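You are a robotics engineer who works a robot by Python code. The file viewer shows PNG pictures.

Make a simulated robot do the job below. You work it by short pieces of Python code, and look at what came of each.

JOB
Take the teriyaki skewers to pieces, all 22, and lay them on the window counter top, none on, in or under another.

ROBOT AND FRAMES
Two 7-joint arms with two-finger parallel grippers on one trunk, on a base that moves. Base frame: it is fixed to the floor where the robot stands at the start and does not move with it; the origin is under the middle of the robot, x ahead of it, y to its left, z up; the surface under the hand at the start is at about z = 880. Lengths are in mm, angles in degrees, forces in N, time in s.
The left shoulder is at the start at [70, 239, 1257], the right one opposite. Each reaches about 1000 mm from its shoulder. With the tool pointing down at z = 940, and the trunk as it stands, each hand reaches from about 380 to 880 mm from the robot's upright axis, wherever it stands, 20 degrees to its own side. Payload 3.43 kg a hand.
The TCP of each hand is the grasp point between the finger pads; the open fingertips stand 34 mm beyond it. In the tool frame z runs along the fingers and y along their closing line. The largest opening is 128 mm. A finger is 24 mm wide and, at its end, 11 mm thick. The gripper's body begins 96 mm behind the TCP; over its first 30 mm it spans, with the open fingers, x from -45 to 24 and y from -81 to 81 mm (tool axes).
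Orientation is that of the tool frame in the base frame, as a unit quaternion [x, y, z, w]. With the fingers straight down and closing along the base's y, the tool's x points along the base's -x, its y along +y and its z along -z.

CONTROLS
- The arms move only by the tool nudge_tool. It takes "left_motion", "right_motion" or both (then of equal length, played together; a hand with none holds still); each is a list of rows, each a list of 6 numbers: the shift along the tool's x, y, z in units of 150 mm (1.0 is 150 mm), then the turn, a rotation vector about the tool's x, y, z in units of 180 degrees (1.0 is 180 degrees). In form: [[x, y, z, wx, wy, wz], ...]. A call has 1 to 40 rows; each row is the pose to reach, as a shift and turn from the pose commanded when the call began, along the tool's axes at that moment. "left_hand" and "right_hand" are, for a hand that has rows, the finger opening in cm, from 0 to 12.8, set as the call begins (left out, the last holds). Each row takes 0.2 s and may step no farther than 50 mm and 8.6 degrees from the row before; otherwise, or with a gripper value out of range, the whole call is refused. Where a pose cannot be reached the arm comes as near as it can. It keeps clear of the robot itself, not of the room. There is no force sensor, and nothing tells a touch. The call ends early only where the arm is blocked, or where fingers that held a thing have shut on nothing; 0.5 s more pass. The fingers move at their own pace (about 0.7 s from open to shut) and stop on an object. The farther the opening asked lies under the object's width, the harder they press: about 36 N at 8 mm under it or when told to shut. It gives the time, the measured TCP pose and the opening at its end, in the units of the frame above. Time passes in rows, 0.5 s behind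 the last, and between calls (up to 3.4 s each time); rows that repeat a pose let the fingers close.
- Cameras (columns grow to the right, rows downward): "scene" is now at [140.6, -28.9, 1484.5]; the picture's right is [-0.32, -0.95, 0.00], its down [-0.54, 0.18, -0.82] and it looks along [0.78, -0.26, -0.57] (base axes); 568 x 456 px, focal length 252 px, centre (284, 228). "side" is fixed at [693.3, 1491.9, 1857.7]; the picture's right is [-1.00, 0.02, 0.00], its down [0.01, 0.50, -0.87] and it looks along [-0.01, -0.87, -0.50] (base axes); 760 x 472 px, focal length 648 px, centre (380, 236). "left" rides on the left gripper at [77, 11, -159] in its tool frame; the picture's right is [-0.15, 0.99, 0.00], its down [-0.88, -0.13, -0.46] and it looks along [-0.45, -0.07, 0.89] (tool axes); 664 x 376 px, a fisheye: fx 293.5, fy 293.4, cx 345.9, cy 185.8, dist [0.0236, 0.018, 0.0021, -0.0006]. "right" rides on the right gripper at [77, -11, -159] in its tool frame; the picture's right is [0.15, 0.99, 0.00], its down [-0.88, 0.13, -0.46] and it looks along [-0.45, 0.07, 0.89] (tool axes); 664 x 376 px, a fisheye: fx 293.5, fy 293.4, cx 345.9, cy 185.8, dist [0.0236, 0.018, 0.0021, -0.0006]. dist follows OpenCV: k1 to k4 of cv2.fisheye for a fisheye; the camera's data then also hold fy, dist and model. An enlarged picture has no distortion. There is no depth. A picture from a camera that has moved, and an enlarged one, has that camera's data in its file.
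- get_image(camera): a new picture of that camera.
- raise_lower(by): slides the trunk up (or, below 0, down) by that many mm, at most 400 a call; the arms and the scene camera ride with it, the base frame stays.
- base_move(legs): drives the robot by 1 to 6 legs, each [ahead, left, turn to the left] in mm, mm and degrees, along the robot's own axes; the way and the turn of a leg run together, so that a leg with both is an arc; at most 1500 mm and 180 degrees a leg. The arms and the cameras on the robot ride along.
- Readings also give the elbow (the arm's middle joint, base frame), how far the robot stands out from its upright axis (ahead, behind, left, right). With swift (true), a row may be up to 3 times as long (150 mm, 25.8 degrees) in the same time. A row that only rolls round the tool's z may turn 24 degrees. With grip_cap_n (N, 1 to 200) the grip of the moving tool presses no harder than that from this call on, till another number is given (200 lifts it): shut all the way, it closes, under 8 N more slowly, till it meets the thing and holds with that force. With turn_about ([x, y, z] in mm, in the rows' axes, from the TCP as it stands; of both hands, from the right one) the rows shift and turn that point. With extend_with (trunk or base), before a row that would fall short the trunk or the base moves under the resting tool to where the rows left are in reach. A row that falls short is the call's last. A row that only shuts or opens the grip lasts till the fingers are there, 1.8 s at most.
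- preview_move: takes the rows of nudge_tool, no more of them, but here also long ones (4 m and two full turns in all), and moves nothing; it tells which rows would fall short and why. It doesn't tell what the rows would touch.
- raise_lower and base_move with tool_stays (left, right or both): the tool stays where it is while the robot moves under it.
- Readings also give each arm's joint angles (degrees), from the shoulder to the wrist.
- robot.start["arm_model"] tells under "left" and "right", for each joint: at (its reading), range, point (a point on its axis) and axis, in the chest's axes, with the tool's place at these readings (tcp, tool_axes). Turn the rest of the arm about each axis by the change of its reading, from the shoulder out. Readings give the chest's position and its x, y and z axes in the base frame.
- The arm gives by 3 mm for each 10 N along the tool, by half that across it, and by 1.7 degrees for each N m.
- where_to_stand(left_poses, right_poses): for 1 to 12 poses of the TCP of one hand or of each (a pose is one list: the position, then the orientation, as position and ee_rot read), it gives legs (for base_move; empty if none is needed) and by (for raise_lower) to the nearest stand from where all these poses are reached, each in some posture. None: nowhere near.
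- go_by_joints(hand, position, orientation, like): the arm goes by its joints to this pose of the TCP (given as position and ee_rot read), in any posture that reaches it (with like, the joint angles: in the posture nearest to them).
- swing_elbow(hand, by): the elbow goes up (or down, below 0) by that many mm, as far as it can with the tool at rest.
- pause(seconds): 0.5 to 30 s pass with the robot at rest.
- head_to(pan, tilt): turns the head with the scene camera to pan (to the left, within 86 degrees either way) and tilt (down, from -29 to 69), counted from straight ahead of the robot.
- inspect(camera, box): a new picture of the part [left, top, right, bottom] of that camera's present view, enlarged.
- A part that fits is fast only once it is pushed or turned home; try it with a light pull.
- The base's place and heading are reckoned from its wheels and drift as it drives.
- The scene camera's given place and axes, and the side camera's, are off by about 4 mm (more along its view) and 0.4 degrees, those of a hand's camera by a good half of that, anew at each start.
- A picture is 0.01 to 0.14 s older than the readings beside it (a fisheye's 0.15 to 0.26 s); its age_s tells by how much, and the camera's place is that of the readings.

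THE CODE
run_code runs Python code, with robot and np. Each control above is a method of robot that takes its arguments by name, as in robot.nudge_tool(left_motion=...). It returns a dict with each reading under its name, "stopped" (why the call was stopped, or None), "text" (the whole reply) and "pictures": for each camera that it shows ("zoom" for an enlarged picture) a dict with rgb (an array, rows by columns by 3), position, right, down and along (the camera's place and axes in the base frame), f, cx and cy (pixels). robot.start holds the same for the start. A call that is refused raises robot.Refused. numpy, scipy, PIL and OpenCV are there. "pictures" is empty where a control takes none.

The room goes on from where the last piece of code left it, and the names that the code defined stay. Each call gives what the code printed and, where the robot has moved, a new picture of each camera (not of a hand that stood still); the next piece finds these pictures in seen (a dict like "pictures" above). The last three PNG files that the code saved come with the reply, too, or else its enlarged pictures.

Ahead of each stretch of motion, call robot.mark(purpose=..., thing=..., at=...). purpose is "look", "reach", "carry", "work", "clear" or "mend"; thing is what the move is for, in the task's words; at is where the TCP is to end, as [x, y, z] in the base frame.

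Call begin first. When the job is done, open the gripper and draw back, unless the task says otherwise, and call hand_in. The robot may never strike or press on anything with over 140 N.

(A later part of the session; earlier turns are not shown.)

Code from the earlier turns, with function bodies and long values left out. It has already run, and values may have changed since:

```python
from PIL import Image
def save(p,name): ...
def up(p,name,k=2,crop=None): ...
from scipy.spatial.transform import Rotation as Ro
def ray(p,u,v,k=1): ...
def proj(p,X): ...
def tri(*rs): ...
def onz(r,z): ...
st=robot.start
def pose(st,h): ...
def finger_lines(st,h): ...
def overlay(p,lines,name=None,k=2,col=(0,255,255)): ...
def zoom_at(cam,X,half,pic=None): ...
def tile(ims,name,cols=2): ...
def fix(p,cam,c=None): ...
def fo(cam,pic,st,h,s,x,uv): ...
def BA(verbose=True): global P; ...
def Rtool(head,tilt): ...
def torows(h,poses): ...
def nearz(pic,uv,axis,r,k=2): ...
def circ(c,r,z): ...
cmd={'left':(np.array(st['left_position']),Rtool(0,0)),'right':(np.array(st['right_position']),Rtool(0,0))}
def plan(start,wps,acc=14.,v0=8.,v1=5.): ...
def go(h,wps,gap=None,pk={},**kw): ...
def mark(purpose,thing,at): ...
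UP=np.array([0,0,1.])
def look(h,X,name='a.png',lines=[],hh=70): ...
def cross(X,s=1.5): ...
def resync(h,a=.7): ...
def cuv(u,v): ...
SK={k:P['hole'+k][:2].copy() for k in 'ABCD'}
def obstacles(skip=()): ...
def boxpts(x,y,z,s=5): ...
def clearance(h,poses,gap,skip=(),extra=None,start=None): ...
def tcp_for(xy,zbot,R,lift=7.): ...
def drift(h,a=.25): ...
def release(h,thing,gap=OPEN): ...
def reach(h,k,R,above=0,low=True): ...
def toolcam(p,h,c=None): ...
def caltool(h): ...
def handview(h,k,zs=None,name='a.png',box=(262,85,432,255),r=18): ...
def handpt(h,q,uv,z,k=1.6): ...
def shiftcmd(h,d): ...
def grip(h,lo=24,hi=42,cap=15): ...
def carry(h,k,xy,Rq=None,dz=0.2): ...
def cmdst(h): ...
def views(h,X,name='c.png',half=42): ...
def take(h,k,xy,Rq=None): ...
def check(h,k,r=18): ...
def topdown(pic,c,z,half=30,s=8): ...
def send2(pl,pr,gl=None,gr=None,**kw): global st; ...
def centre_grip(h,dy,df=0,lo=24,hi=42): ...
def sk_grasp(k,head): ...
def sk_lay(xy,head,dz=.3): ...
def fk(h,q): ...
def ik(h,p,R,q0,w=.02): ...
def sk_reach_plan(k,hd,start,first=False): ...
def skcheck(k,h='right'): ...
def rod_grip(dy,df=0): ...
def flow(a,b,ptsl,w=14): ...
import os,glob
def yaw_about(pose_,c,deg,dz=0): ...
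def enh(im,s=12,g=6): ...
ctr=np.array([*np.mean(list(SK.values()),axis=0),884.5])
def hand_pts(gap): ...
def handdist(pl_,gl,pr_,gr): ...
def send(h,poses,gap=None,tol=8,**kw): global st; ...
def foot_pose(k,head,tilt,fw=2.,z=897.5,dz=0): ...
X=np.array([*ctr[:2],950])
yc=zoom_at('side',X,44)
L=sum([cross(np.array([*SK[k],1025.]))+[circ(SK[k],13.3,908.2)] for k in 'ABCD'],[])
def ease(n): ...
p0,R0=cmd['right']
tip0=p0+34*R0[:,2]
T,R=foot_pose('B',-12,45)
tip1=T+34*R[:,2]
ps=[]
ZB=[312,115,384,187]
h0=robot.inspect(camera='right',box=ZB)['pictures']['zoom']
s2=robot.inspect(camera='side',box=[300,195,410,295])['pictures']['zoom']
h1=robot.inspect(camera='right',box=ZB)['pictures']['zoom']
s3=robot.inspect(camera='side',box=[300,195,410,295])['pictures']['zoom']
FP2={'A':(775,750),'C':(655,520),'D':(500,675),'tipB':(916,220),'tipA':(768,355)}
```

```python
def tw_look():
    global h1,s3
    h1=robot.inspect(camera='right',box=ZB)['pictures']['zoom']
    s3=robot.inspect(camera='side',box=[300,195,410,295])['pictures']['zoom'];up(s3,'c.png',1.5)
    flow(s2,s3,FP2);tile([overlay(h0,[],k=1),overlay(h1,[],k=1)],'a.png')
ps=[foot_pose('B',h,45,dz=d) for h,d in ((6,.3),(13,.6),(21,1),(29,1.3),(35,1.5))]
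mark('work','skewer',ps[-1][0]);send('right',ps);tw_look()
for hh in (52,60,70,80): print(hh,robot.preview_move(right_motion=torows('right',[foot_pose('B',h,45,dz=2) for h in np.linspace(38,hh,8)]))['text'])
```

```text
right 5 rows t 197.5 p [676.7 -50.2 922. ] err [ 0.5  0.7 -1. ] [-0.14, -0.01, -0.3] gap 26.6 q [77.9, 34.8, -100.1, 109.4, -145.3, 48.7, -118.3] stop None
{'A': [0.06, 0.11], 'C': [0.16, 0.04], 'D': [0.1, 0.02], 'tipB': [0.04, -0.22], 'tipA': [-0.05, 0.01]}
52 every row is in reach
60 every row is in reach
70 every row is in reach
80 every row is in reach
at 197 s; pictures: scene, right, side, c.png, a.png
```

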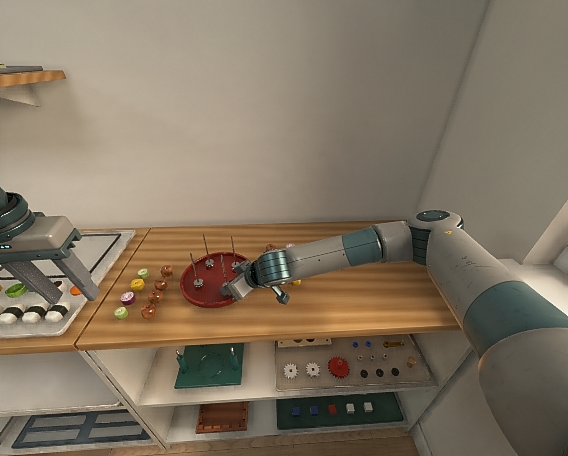

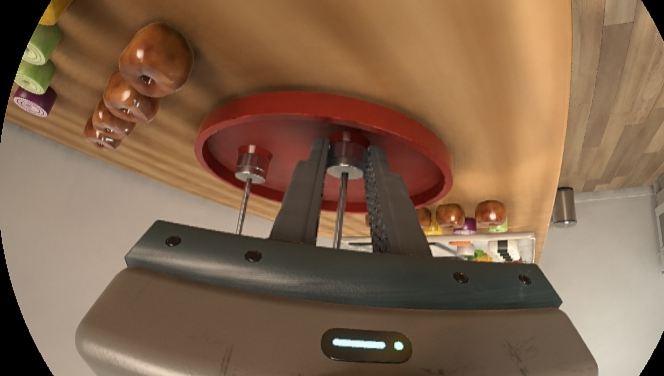

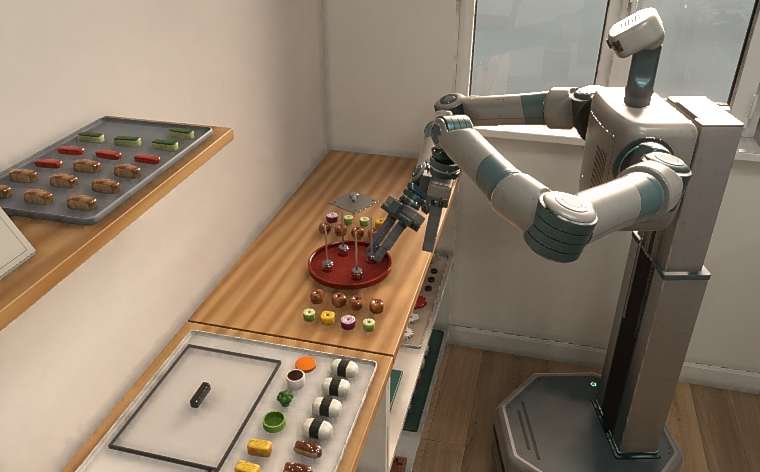

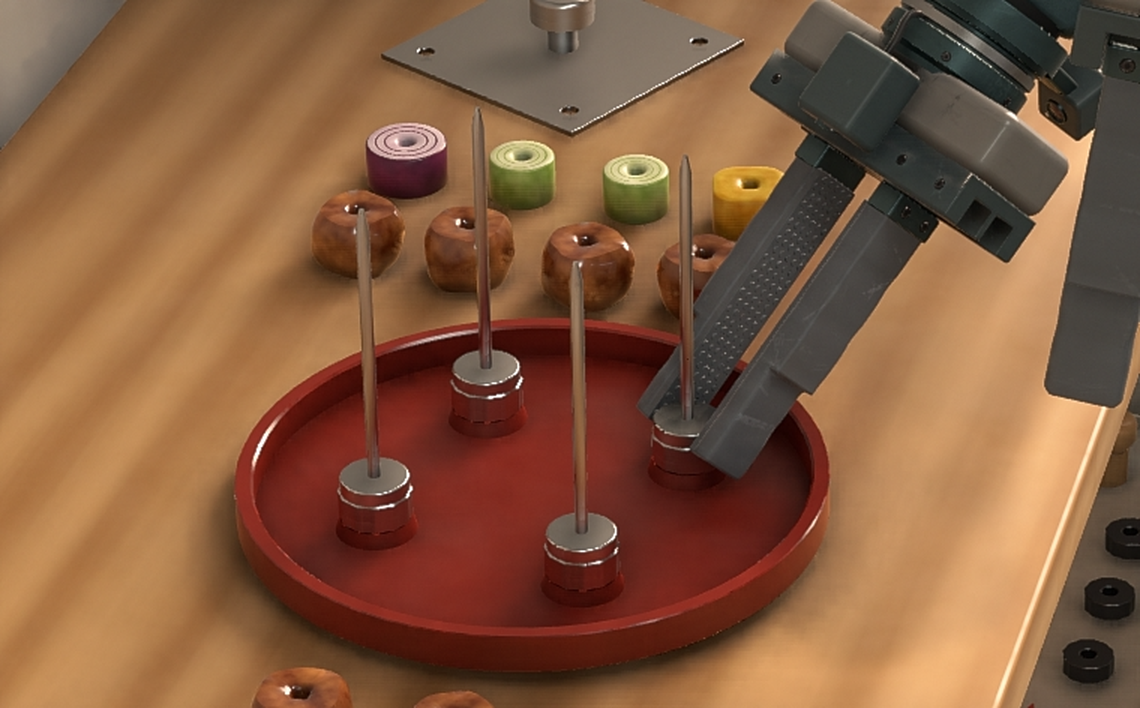

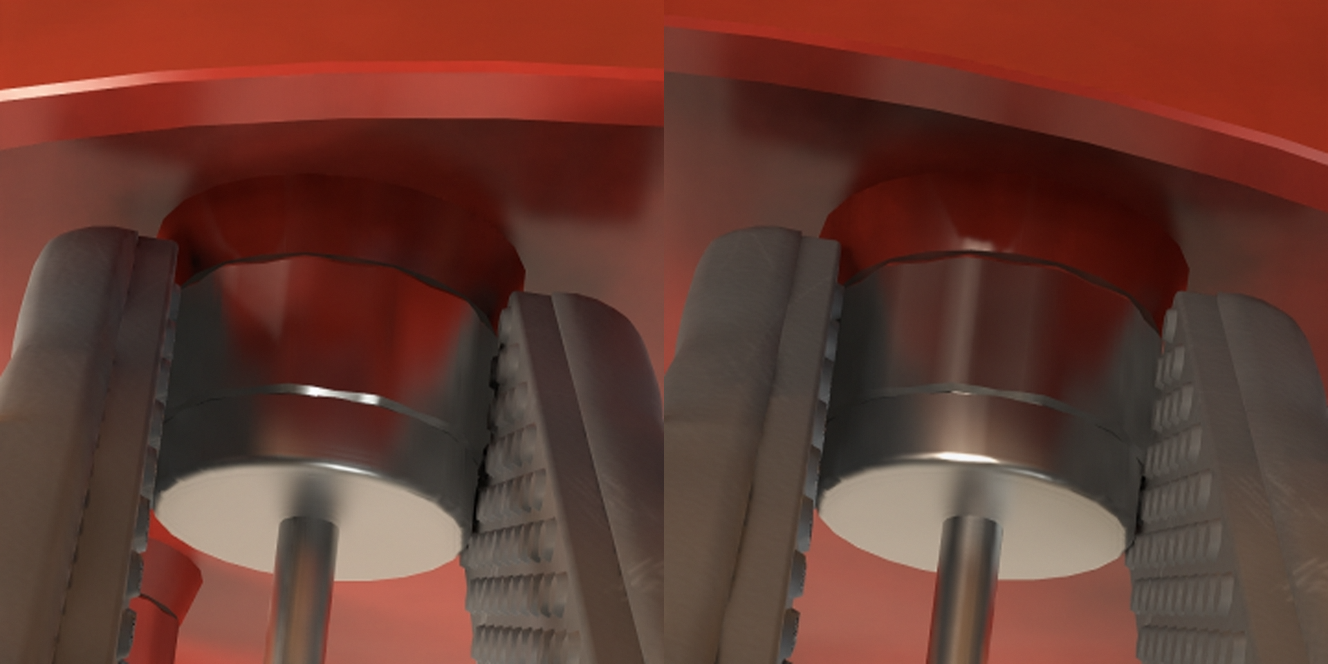

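```python
for hh in (60,70,80,90,100):
    a=[foot_pose('B',h,45,dz=2) for h in np.linspace(38,hh,9)]
    print(hh,robot.preview_move(right_motion=torows('right',a+[(a[-1][0]+UP*60,a[-1][1]),(np.array([640,-200,1000]),Rtool(60,0)),(np.array([600,-400,920]),Rtool(60,-50))]))['text'])
ps=[foot_pose('B',h,45,dz=d) for h,d in ((39,1.7),(46,2),(53,2.3),(57,2.5))]
mark('work','skewer',ps[-1][0]);send('right',ps);tw_look()
```

```text
60 right hand would fall short: row 11, 12 (row 11: joint 7 at its end (1 is at the shoulder); short by 134.0 mm and 41.0 degrees; another posture of the arm reaches the last pose; with extend_with the robot looks for a place from which the rows are in reach)
70 right hand would fall short: row 11, 12 (row 11: joint 3, 5 at its end (1 is at the shoulder); short by 143.0 mm and 45.0 degrees; another posture of the arm reaches the last pose; with extend_with the robot looks for a place from which the rows are in reach)
80 right hand would fall short: row 11, 12 (row 11: joint 3, 5 at its end (1 is at the shoulder); short by 149.0 mm and 51.0 degrees; another posture of the arm reaches the last pose; with extend_with the robot looks for a place from which the rows are in reach)
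90 right hand would fall short: row 10, 11, 12 (row 10: joint 3, 5 at its end (1 is at the shoulder); short by 51.0 mm and 2.0 degrees; another posture of the arm reaches the last pose; with extend_with the robot looks for a place from which the rows are in reach)
100 right hand would fall short: row 8, 9, 10, 11, 12 (row 8: joint 3, 5 at its end (1 is at the shoulder); short by 2.0 mm and 4.0 degrees; another posture of the arm reaches the last pose; with extend_with the robot looks for a place from which the rows are in reach)
right 4 rows t 198.8 p [682.7 -57.2 922.2] err [ 0.4 -0.4 -1.8] [-0.41, 0.16, -0.14] gap 26.6 q [90.2, 34.6, -117.0, 100.3, -115.7, 20.4, -153.5] stop None
{'A': [-0.21, 0.49], 'C': [1.0, 0.19], 'D': [0.49, 0.12], 'tipB': [0.27, 0.02], 'tipA': [-0.04, -0.0]}
at 199 s; pictures: scene, right, side, c.png, a.png
```

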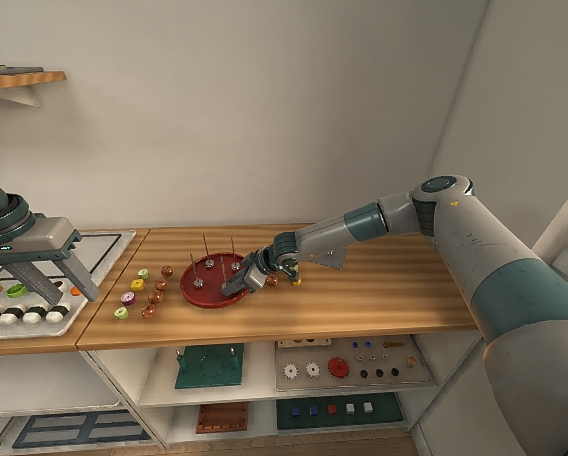

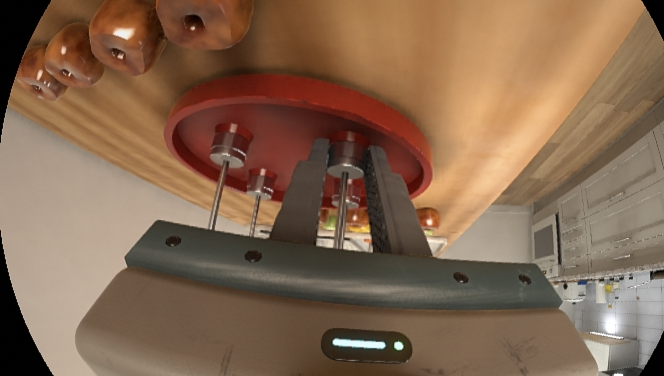

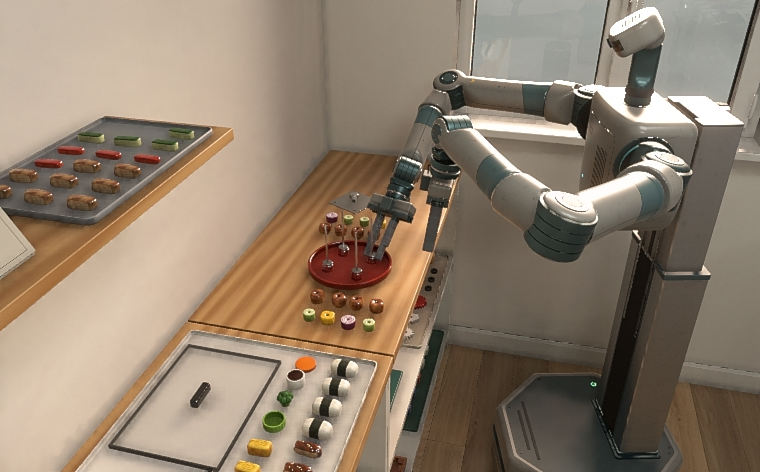

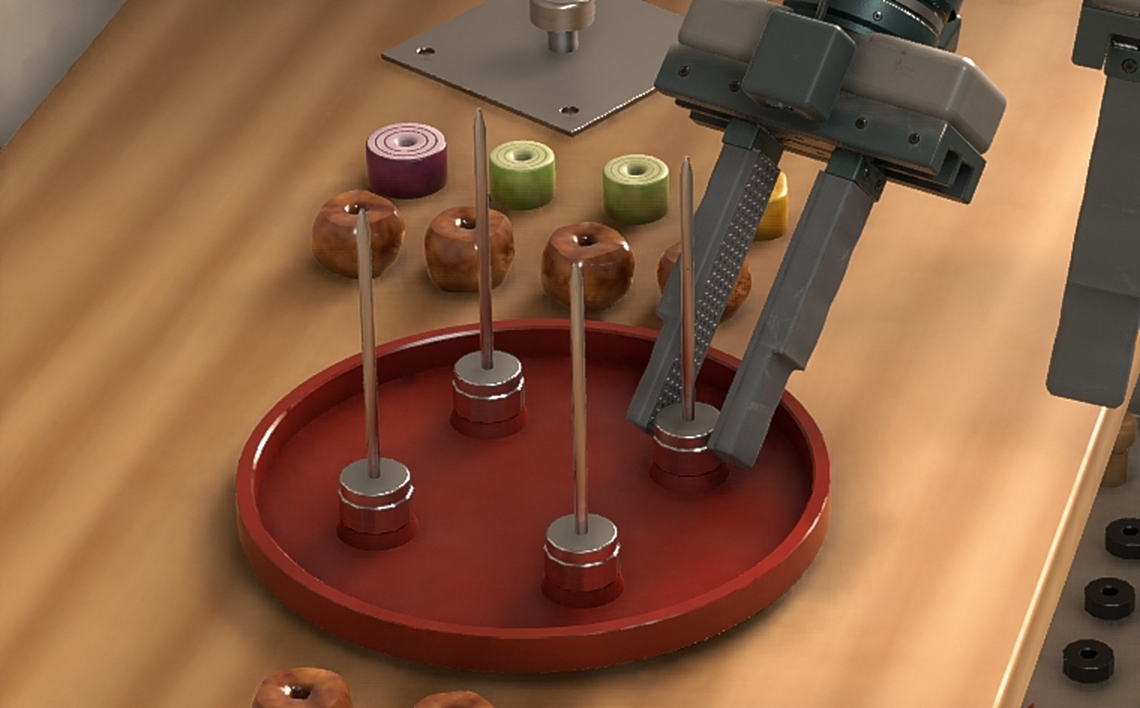

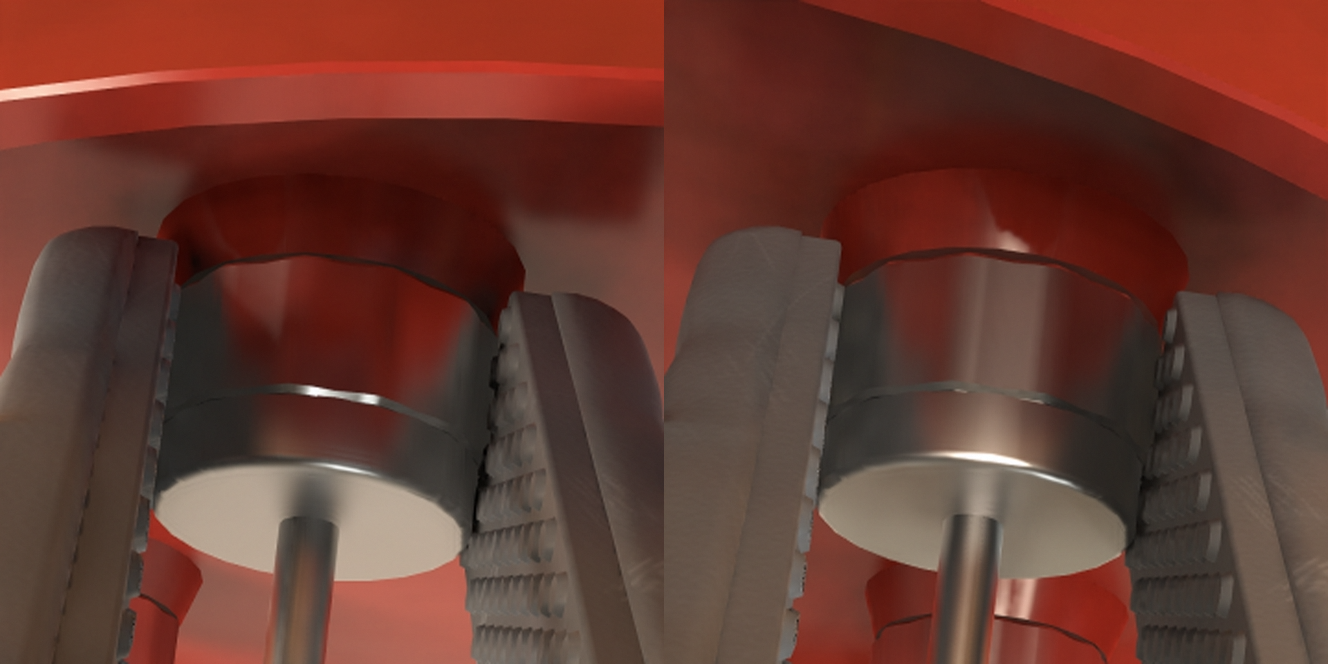

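```python
fs=sorted(glob.glob('pics/*_zoom.png'))
sq=[f for f in fs if Image.open(f).size==(664,664)][-4:];print(sq)
ims=[Image.open(f).convert('RGB') for f in sq]
tile([i.crop((220,235,440,285)).resize((1320,300),Image.BICUBIC).point(lambda v:min(255,v*2)) for i in ims],'a.png',1)
for i in ims:
    A=np.array(i).astype(float)
    print([int(v) for v in A[244:272,345:352,0].mean(1)])
```

```text
['pics/360_zoom.png', 'pics/363_zoom.png', 'pics/367_zoom.png', 'pics/380_zoom.png']
[73, 73, 73, 73, 73, 73, 75, 75, 74, 74, 72, 68, 61, 56, 52, 51, 52, 57, 64, 71, 76, 81, 85, 85, 86, 86, 87, 87]
[74, 74, 74, 74, 75, 75, 75, 75, 76, 74, 70, 65, 59, 54, 52, 50, 51, 56, 64, 71, 77, 85, 93, 95, 94, 94, 94, 94]
[88, 88, 89, 90, 92, 94, 96, 96, 86, 72, 61, 55, 52, 52, 51, 51, 54, 60, 66, 70, 71, 71, 70, 70, 71, 71, 71, 72]
[179, 182, 185, 188, 194, 194, 155, 94, 60, 63, 63, 62, 61, 61, 64, 68, 74, 84, 96, 102, 104, 105, 103, 105, 105, 105, 105, 105]
at 199 s; pictures: a.png
```

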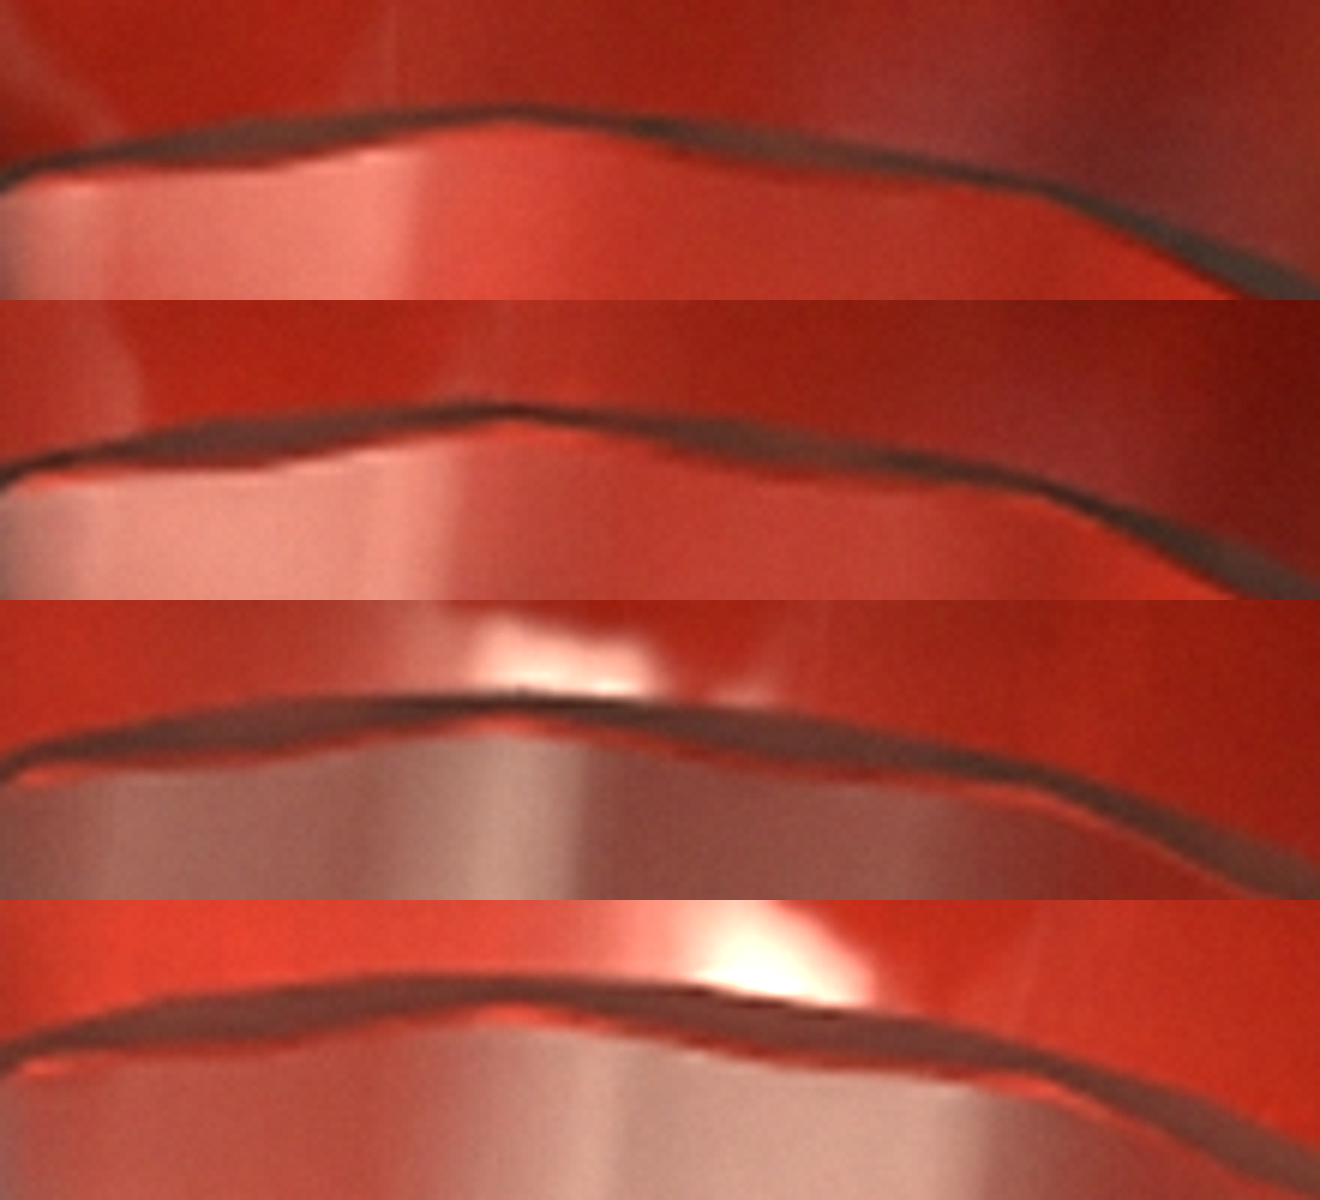

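```python
for k,d in (('A',(0,.5)),('B',(-.3,.7)),('C',(-.7,.3)),('D',(-.3,.1))): SK[k]=SK[k]+np.array(d)
FZ=898.5; OG=42
def vpose(k,hd,dz=0.): return np.array([*SK[k],FZ+34+dz]),Rtool(hd,0)
mark('reach','skewer',vpose('B',0)[0])
send('right',[cmd['right']],gap=OG)
p0,R0=cmd['right']; tip0=p0+34*R0[:,2]; tip1=np.array([*SK['B'],FZ+6]); ps=[]
for s in ease(8):
    Rr=Rtool(57-30*s,45*(1-s)); ps.append((tip0+min(1,2*s)*(tip1-tip0)-34*Rr[:,2],Rr))
print(clearance('right',ps,OG,skip=('tray',)),robot.preview_move(right_motion=torows('right',ps))['text'])
send('right',ps); HD=27.
print([l for l in st['text'].split('\n') if 'allow' in l])
def vcheck(k,rise=0,h='right'):
    z=robot.inspect(camera=h,box=[292,110,402,220])['pictures']['zoom']; q=toolcam(z,h); p,R=cmd[h]
    L=[circ(SK[k],13.3,908.2+rise),[np.array([*SK[k],908.2+rise]),np.array([*SK[k],990.])]]
    overlay(q,[[R.T@(X-p) for X in l] for l in L],'a.png',k=1.3); views(h,np.array([*SK[k],960]),half=42); return q
q_=vcheck('B')
for a in (300,330): print(a,robot.preview_move(right_motion=[[0,0,0,0,0,a/180*s] for s in np.linspace(0,1,15)[1:]])['text'])
```

```text
right 1 rows t 199.5 p [684.3 -57.3 924.8] err [ 2.  -0.5  0.8] [0.24, 0.17, 0.02] gap 41.6 q [90.4, 34.8, -117.2, 100.1, -115.1, 19.6, -154.1] stop None
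[(5.4, 'sockB'), (9.5, 'spikeB'), (12.8, 'table'), (26.8, 'spikeC')] every row is in reach
right 8 rows t 202.4 p [693.6 -39.  938.9] err [-0.4 -1.4  0.4] [-0.14, 0.08, -0.18] gap 41.6 q [97.9, 10.3, -118.1, 73.3, -74.1, 67.2, -148.9] stop None
["right joints allow a turn about the tool's z of: [330.0, -20.0]"]
300 every row is in reach
330 every row is in reach
at 202 s; pictures: scene, right, side, a.png, c.png
```

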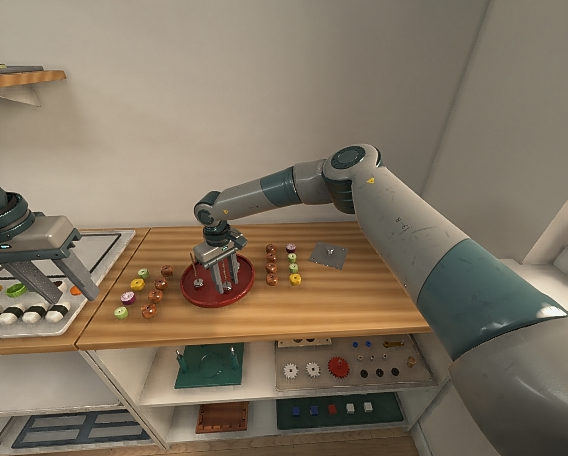

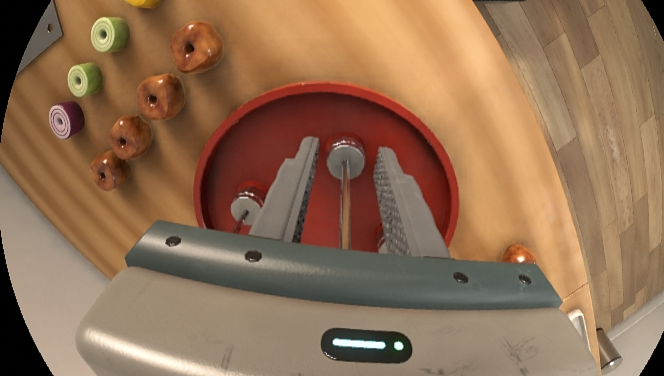

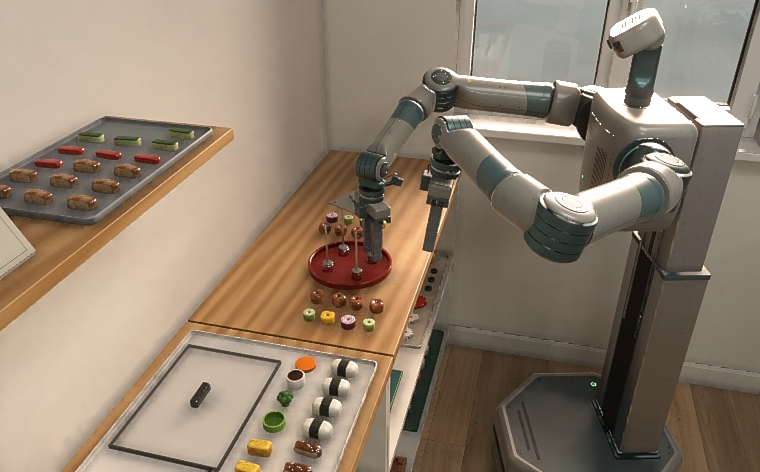

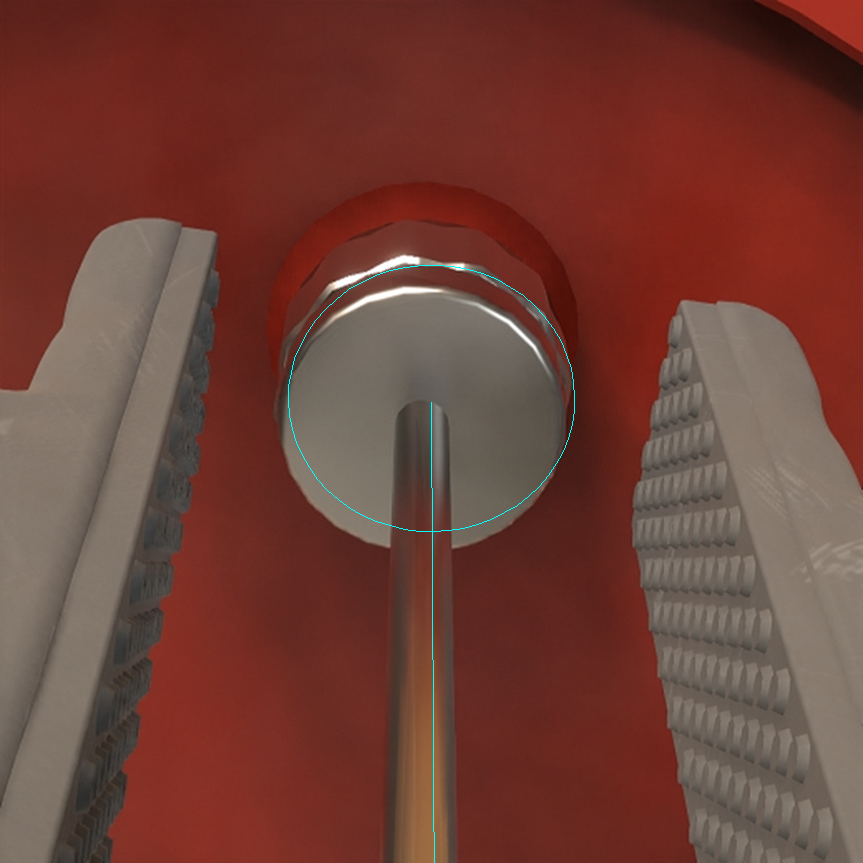

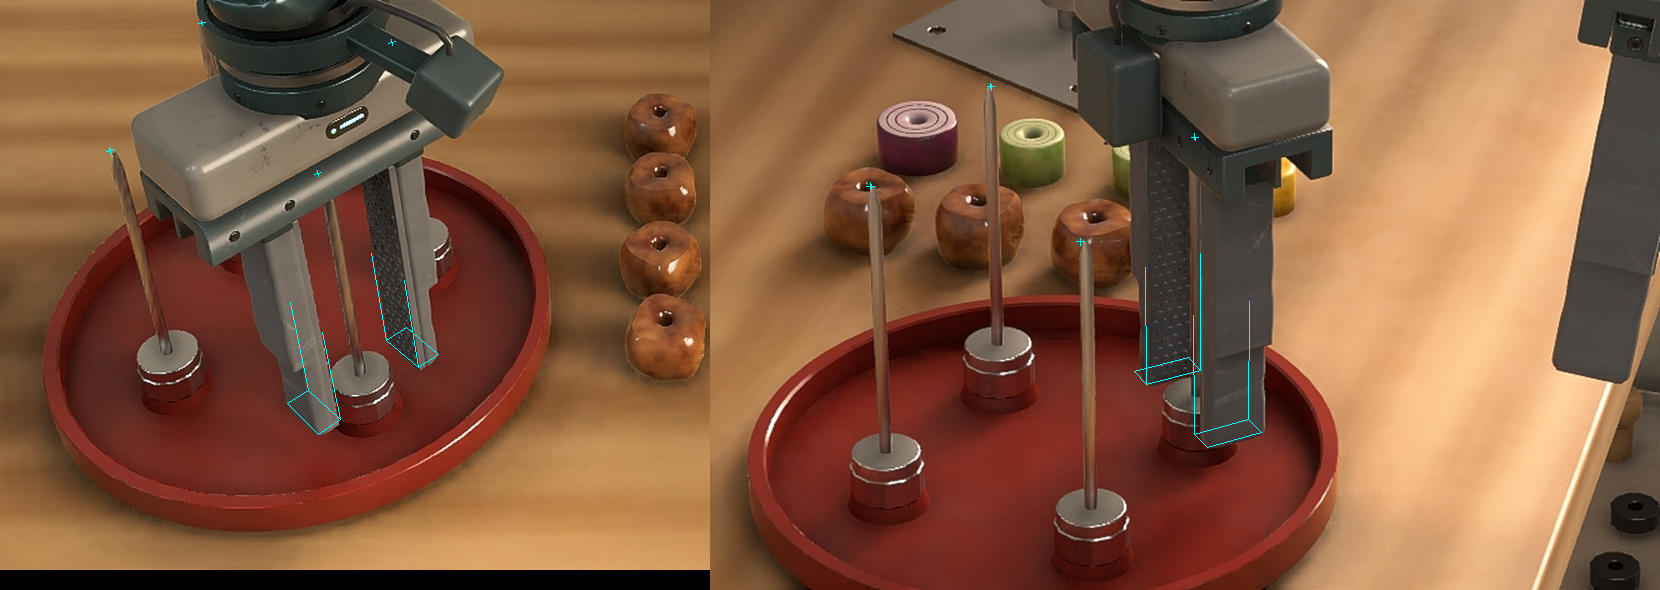

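```python
def roll(k,hd1,dz0,dz1,gap=None,tail=None,xy=None,tol=8,**kw):
    """roll about the upright tool from HD to hd1; height goes dz0->dz1 (tail: last height, reached over the last 3 rows)"""
    global st,HD
    h='right';p0,R0=cmd[h];a=hd1-HD;n=int(np.ceil(abs(a)/23.))+1;S=ease(n) if n>2 else np.linspace(0,1,n+1)[1:]
    rows=[]
    for i,s in enumerate(S):
        dz=dz0+(dz1-dz0)*s
        if tail is not None: dz+=(tail-dz1)*max(0,(i-(n-4))/3.)
        c=p0[:2]+(SK[k]-p0[:2])*min(1,3*s);p=np.array([*c,FZ+34+dz])
        rows.append([*map(float,R0.T@(p-p0)/150),0.,0.,float(-a*s/180)])
    args={'right_motion':rows}
    if gap is not None: args['right_hand']=gap/10
    st=robot.nudge_tool(**args,**kw);HD=hd1;cmd[h]=(p,Rtool(HD,0))
    pm,R=pose(st,h);e=pm-p
    print('roll',n,'t',st['clock'],'p',pm,'err',e,np.degrees(Ro.from_matrix(R@cmd[h][1].T).as_rotvec()).round(2).tolist(),'gap',st['right_finger_gap'],'q',st['right_joint angles'],st['stopped'])
    if st['stopped'] or np.linalg.norm(e)>tol: print(st['text']);raise RuntimeError('stopped')
d=handpt('right',q_,(423,417),908.5,1.3)[:2]-SK['B'];print(d)
shiftcmd('right',[*(-.6*d),0])
roll('B',-273,6,6,tail=.3)
q_=vcheck('B',.3)
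```

```text
[1.6 0.1]
roll 15 t 205.9 p [694.3 -39.1 932.5] err [ 0.3 -1.5 -0.3] [0.08, -0.08, -0.08] gap 41.6 q [101.7, 7.6, -127.3, 73.0, -65.9, 60.5, 148.2] None
at 206 s; pictures: scene, right, side, a.png, c.png
```

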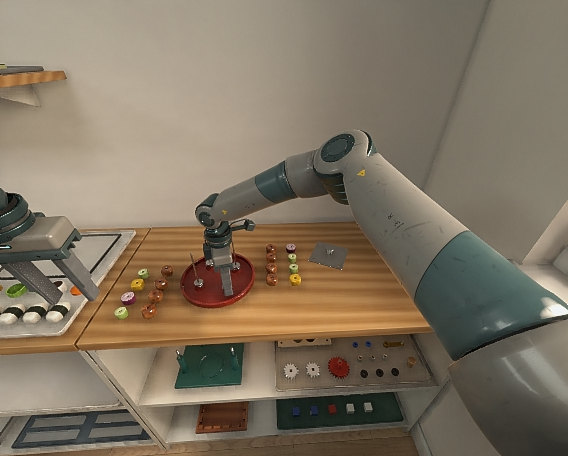

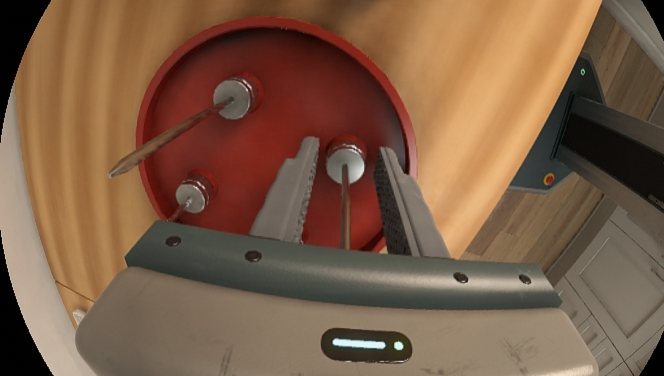

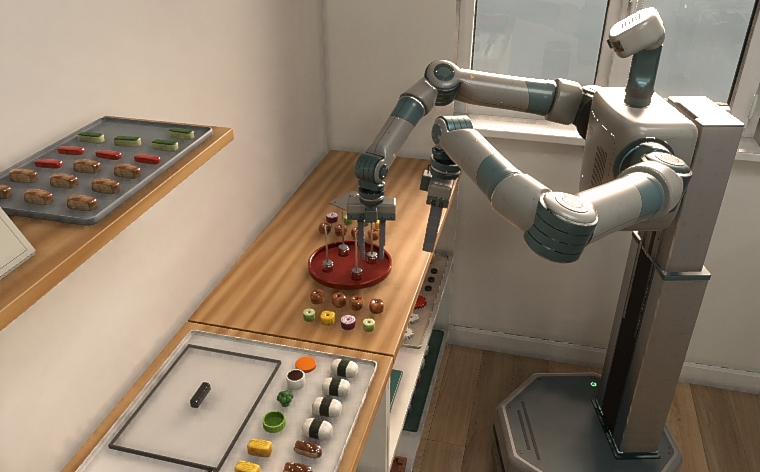

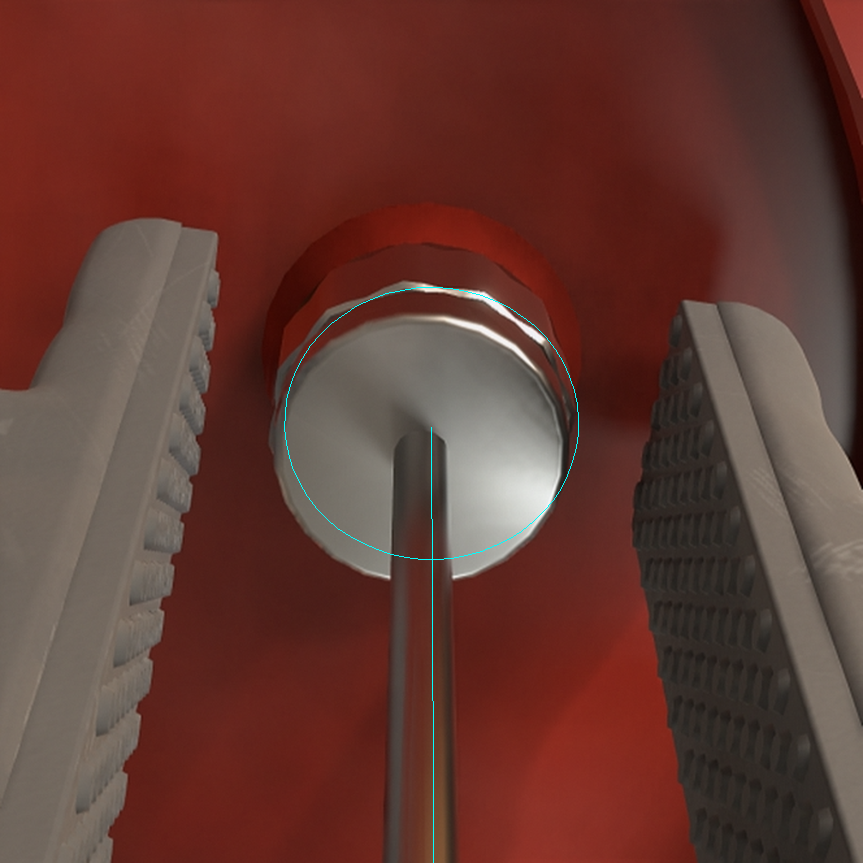

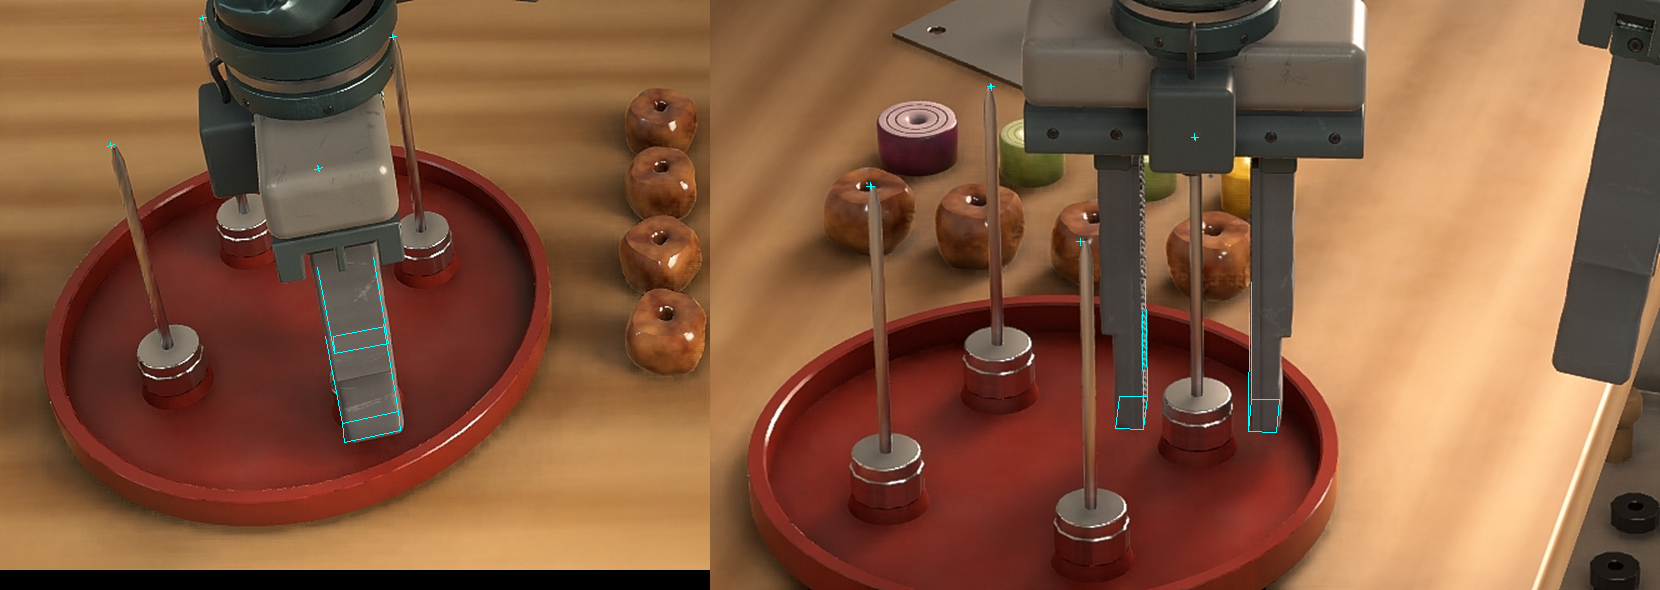

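```python
shiftcmd('right',[-.3,-1.3,0])
send('right',[vpose('B',HD,.3)]*2,gap=0,grip_cap_n=35)
assert 24<st['right_finger_gap']<30
SBOX=[300,195,410,295]
s2=robot.inspect(camera='side',box=SBOX)['pictures']['zoom']
mark('work','skewer',vpose('B',42,3)[0])
roll('B',42,.3,3.4)
def footlook(k):
    global s3
    s3=robot.inspect(camera='side',box=SBOX)['pictures']['zoom'];flow(s2,s3,FP2)
    zs=[zoom_at(c,np.array([*SK[k],897]),hh) for c,hh in (('side',14),('scene',12))]
    tile([overlay(fix(z,c),[circ(SK[k],14,891.)[:]][:0],k=1) for z,c in zip(zs,('side','scene'))],'b.png');up(s3,'c.png',1.5)
    z=robot.inspect(camera='right',box=[292,110,402,220])['pictures']['zoom'];up(z,'a.png',1);return zs
zs=footlook('B')
```

```text
right 2 rows t 206.4 p [694.6 -38.8 932.5] err [ 0.6 -1.2 -0.3] [0.08, 0.08, -0.24] gap 26.5 q [101.6, 7.4, -127.3, 72.7, -65.8, 60.7, 148.2] stop None
roll 15 t 210.0 p [693.5 -37.5 933.4] err [-0.5  0.1 -2.5] [-0.31, 0.49, 0.31] gap 26.5 q [91.0, 12.4, -106.1, 72.2, -83.9, 75.7, -163.3] None
{'A': [-0.05, -0.08], 'C': [-0.19, -0.01], 'D': [-0.11, -0.0], 'tipB': [32.0, 33.44], 'tipA': [-0.03, 0.0]}
at 210 s; pictures: scene, right, side, b.png, c.png, a.png
```

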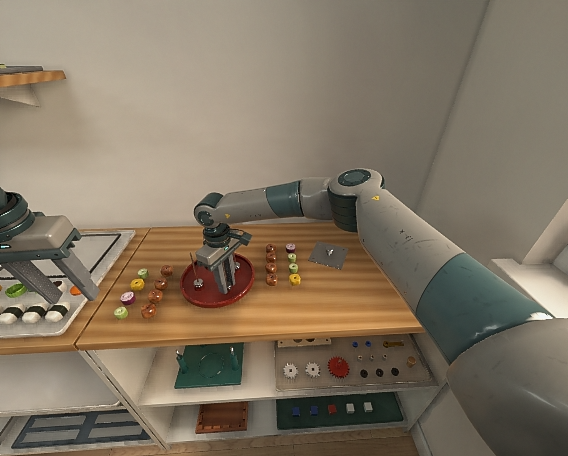

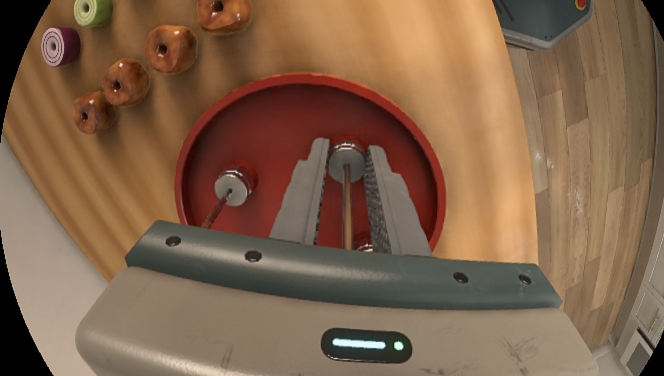

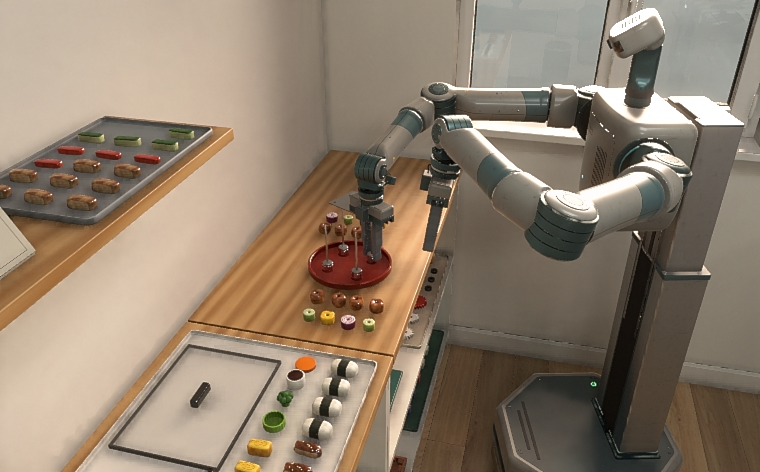

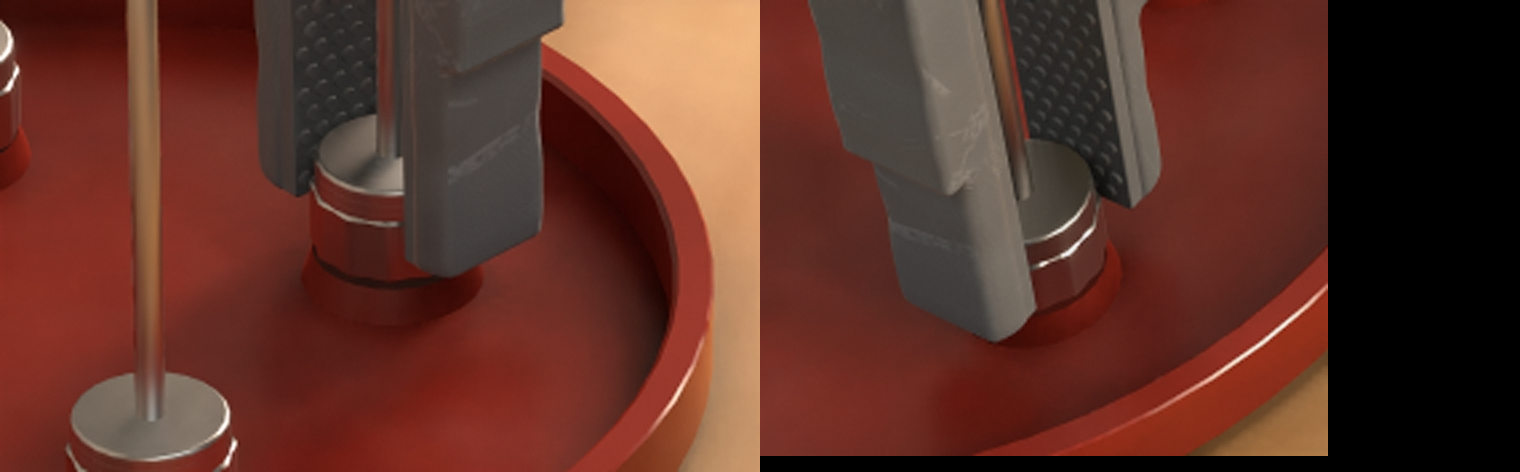

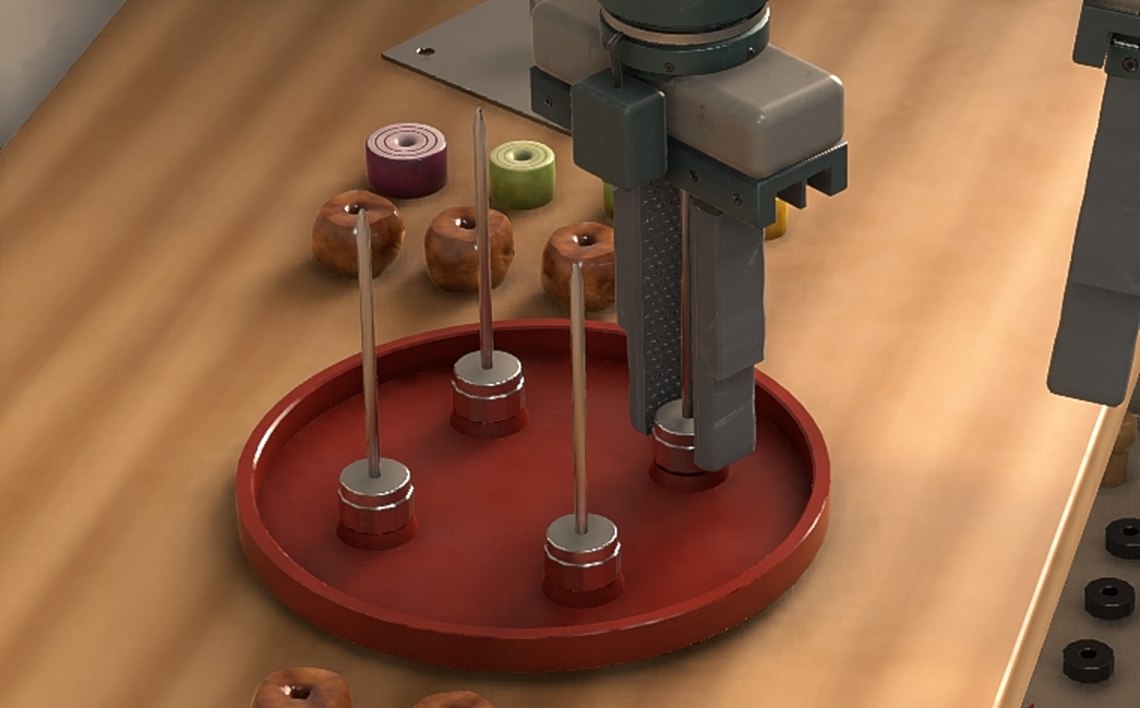

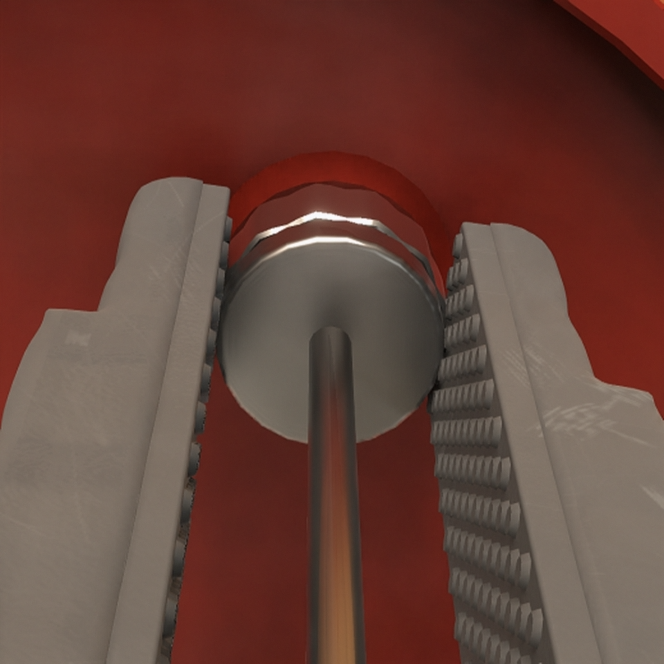

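```python
turned={'B':384.,'A':0.,'C':0.,'D':0.}
rise=lambda k: turned[k]*1.5/360
def curdz(): return cmd['right'][0][2]-FZ-34
def rewind(k,hd):
    mark('reach','skewer',vpose(k,hd,rise(k))[0])
    send('right',[cmd['right']],gap=OG); roll(k,hd,curdz(),curdz(),tail=rise(k)+.2)
def vgrip():
    send('right',[cmd['right']],gap=0,grip_cap_n=35); assert 24<st['right_finger_gap']<30
def stroke(k,hd,bias=2.5):
    global turned
    turned[k]+=hd-HD; mark('work','skewer',vpose(k,hd,rise(k)+bias)[0]); roll(k,hd,curdz(),rise(k)+bias); print('turned',turned[k],'rise',rise(k))
def gaplook(k):
    return [overlay(zoom_at(c,np.array([*SK[k],897]),hh),[],k=1).crop(b).resize((520,520),Image.LANCZOS) for c,hh,b in (('side',14,(250,106,510,366)),('scene',12,(154,98,414,358)))]
rewind('B',-288); vgrip()
stroke('B',-108); i1=gaplook('B')
stroke('B',42); i2=gaplook('B')
tile(i1+i2,'a.png')
```

```text
right 1 rows t 210.5 p [695.7 -35.7 935.5] err [ 1.7  1.9 -0.4] [-0.04, 0.11, 0.45] gap 41.6 q [91.2, 12.4, -106.0, 72.3, -84.2, 75.3, -163.3] stop None
roll 16 t 214.2 p [696.1 -37.2 936. ] err [2.1 0.4 1.7] [0.16, -0.03, -0.14] gap 41.6 q [102.2, 7.0, -128.0, 72.6, -64.5, 60.2, 162.8] None
right 1 rows t 214.8 p [695.9 -37.2 936.1] err [1.9 0.4 1.8] [0.19, 0.13, -0.14] gap 26.6 q [102.2, 7.1, -128.0, 72.5, -64.4, 60.3, 162.6] stop None
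roll 9 t 217.1 p [694.6 -37.9 935.4] err [ 0.6 -0.3 -2. ] [-0.41, -0.02, 0.02] gap 26.6 q [94.4, 11.4, -111.9, 72.6, -79.4, 71.6, -13.3] None
turned 564.0 rise 2.35
roll 8 t 219.2 p [695.8 -36.6 935.7] err [ 1.8  1.  -2.3] [0.11, 0.04, 0.09] gap 26.6 q [90.8, 12.8, -105.1, 72.8, -84.9, 75.7, -162.8] None
turned 714.0 rise 2.975
at 219 s; pictures: scene, side, a.png
```

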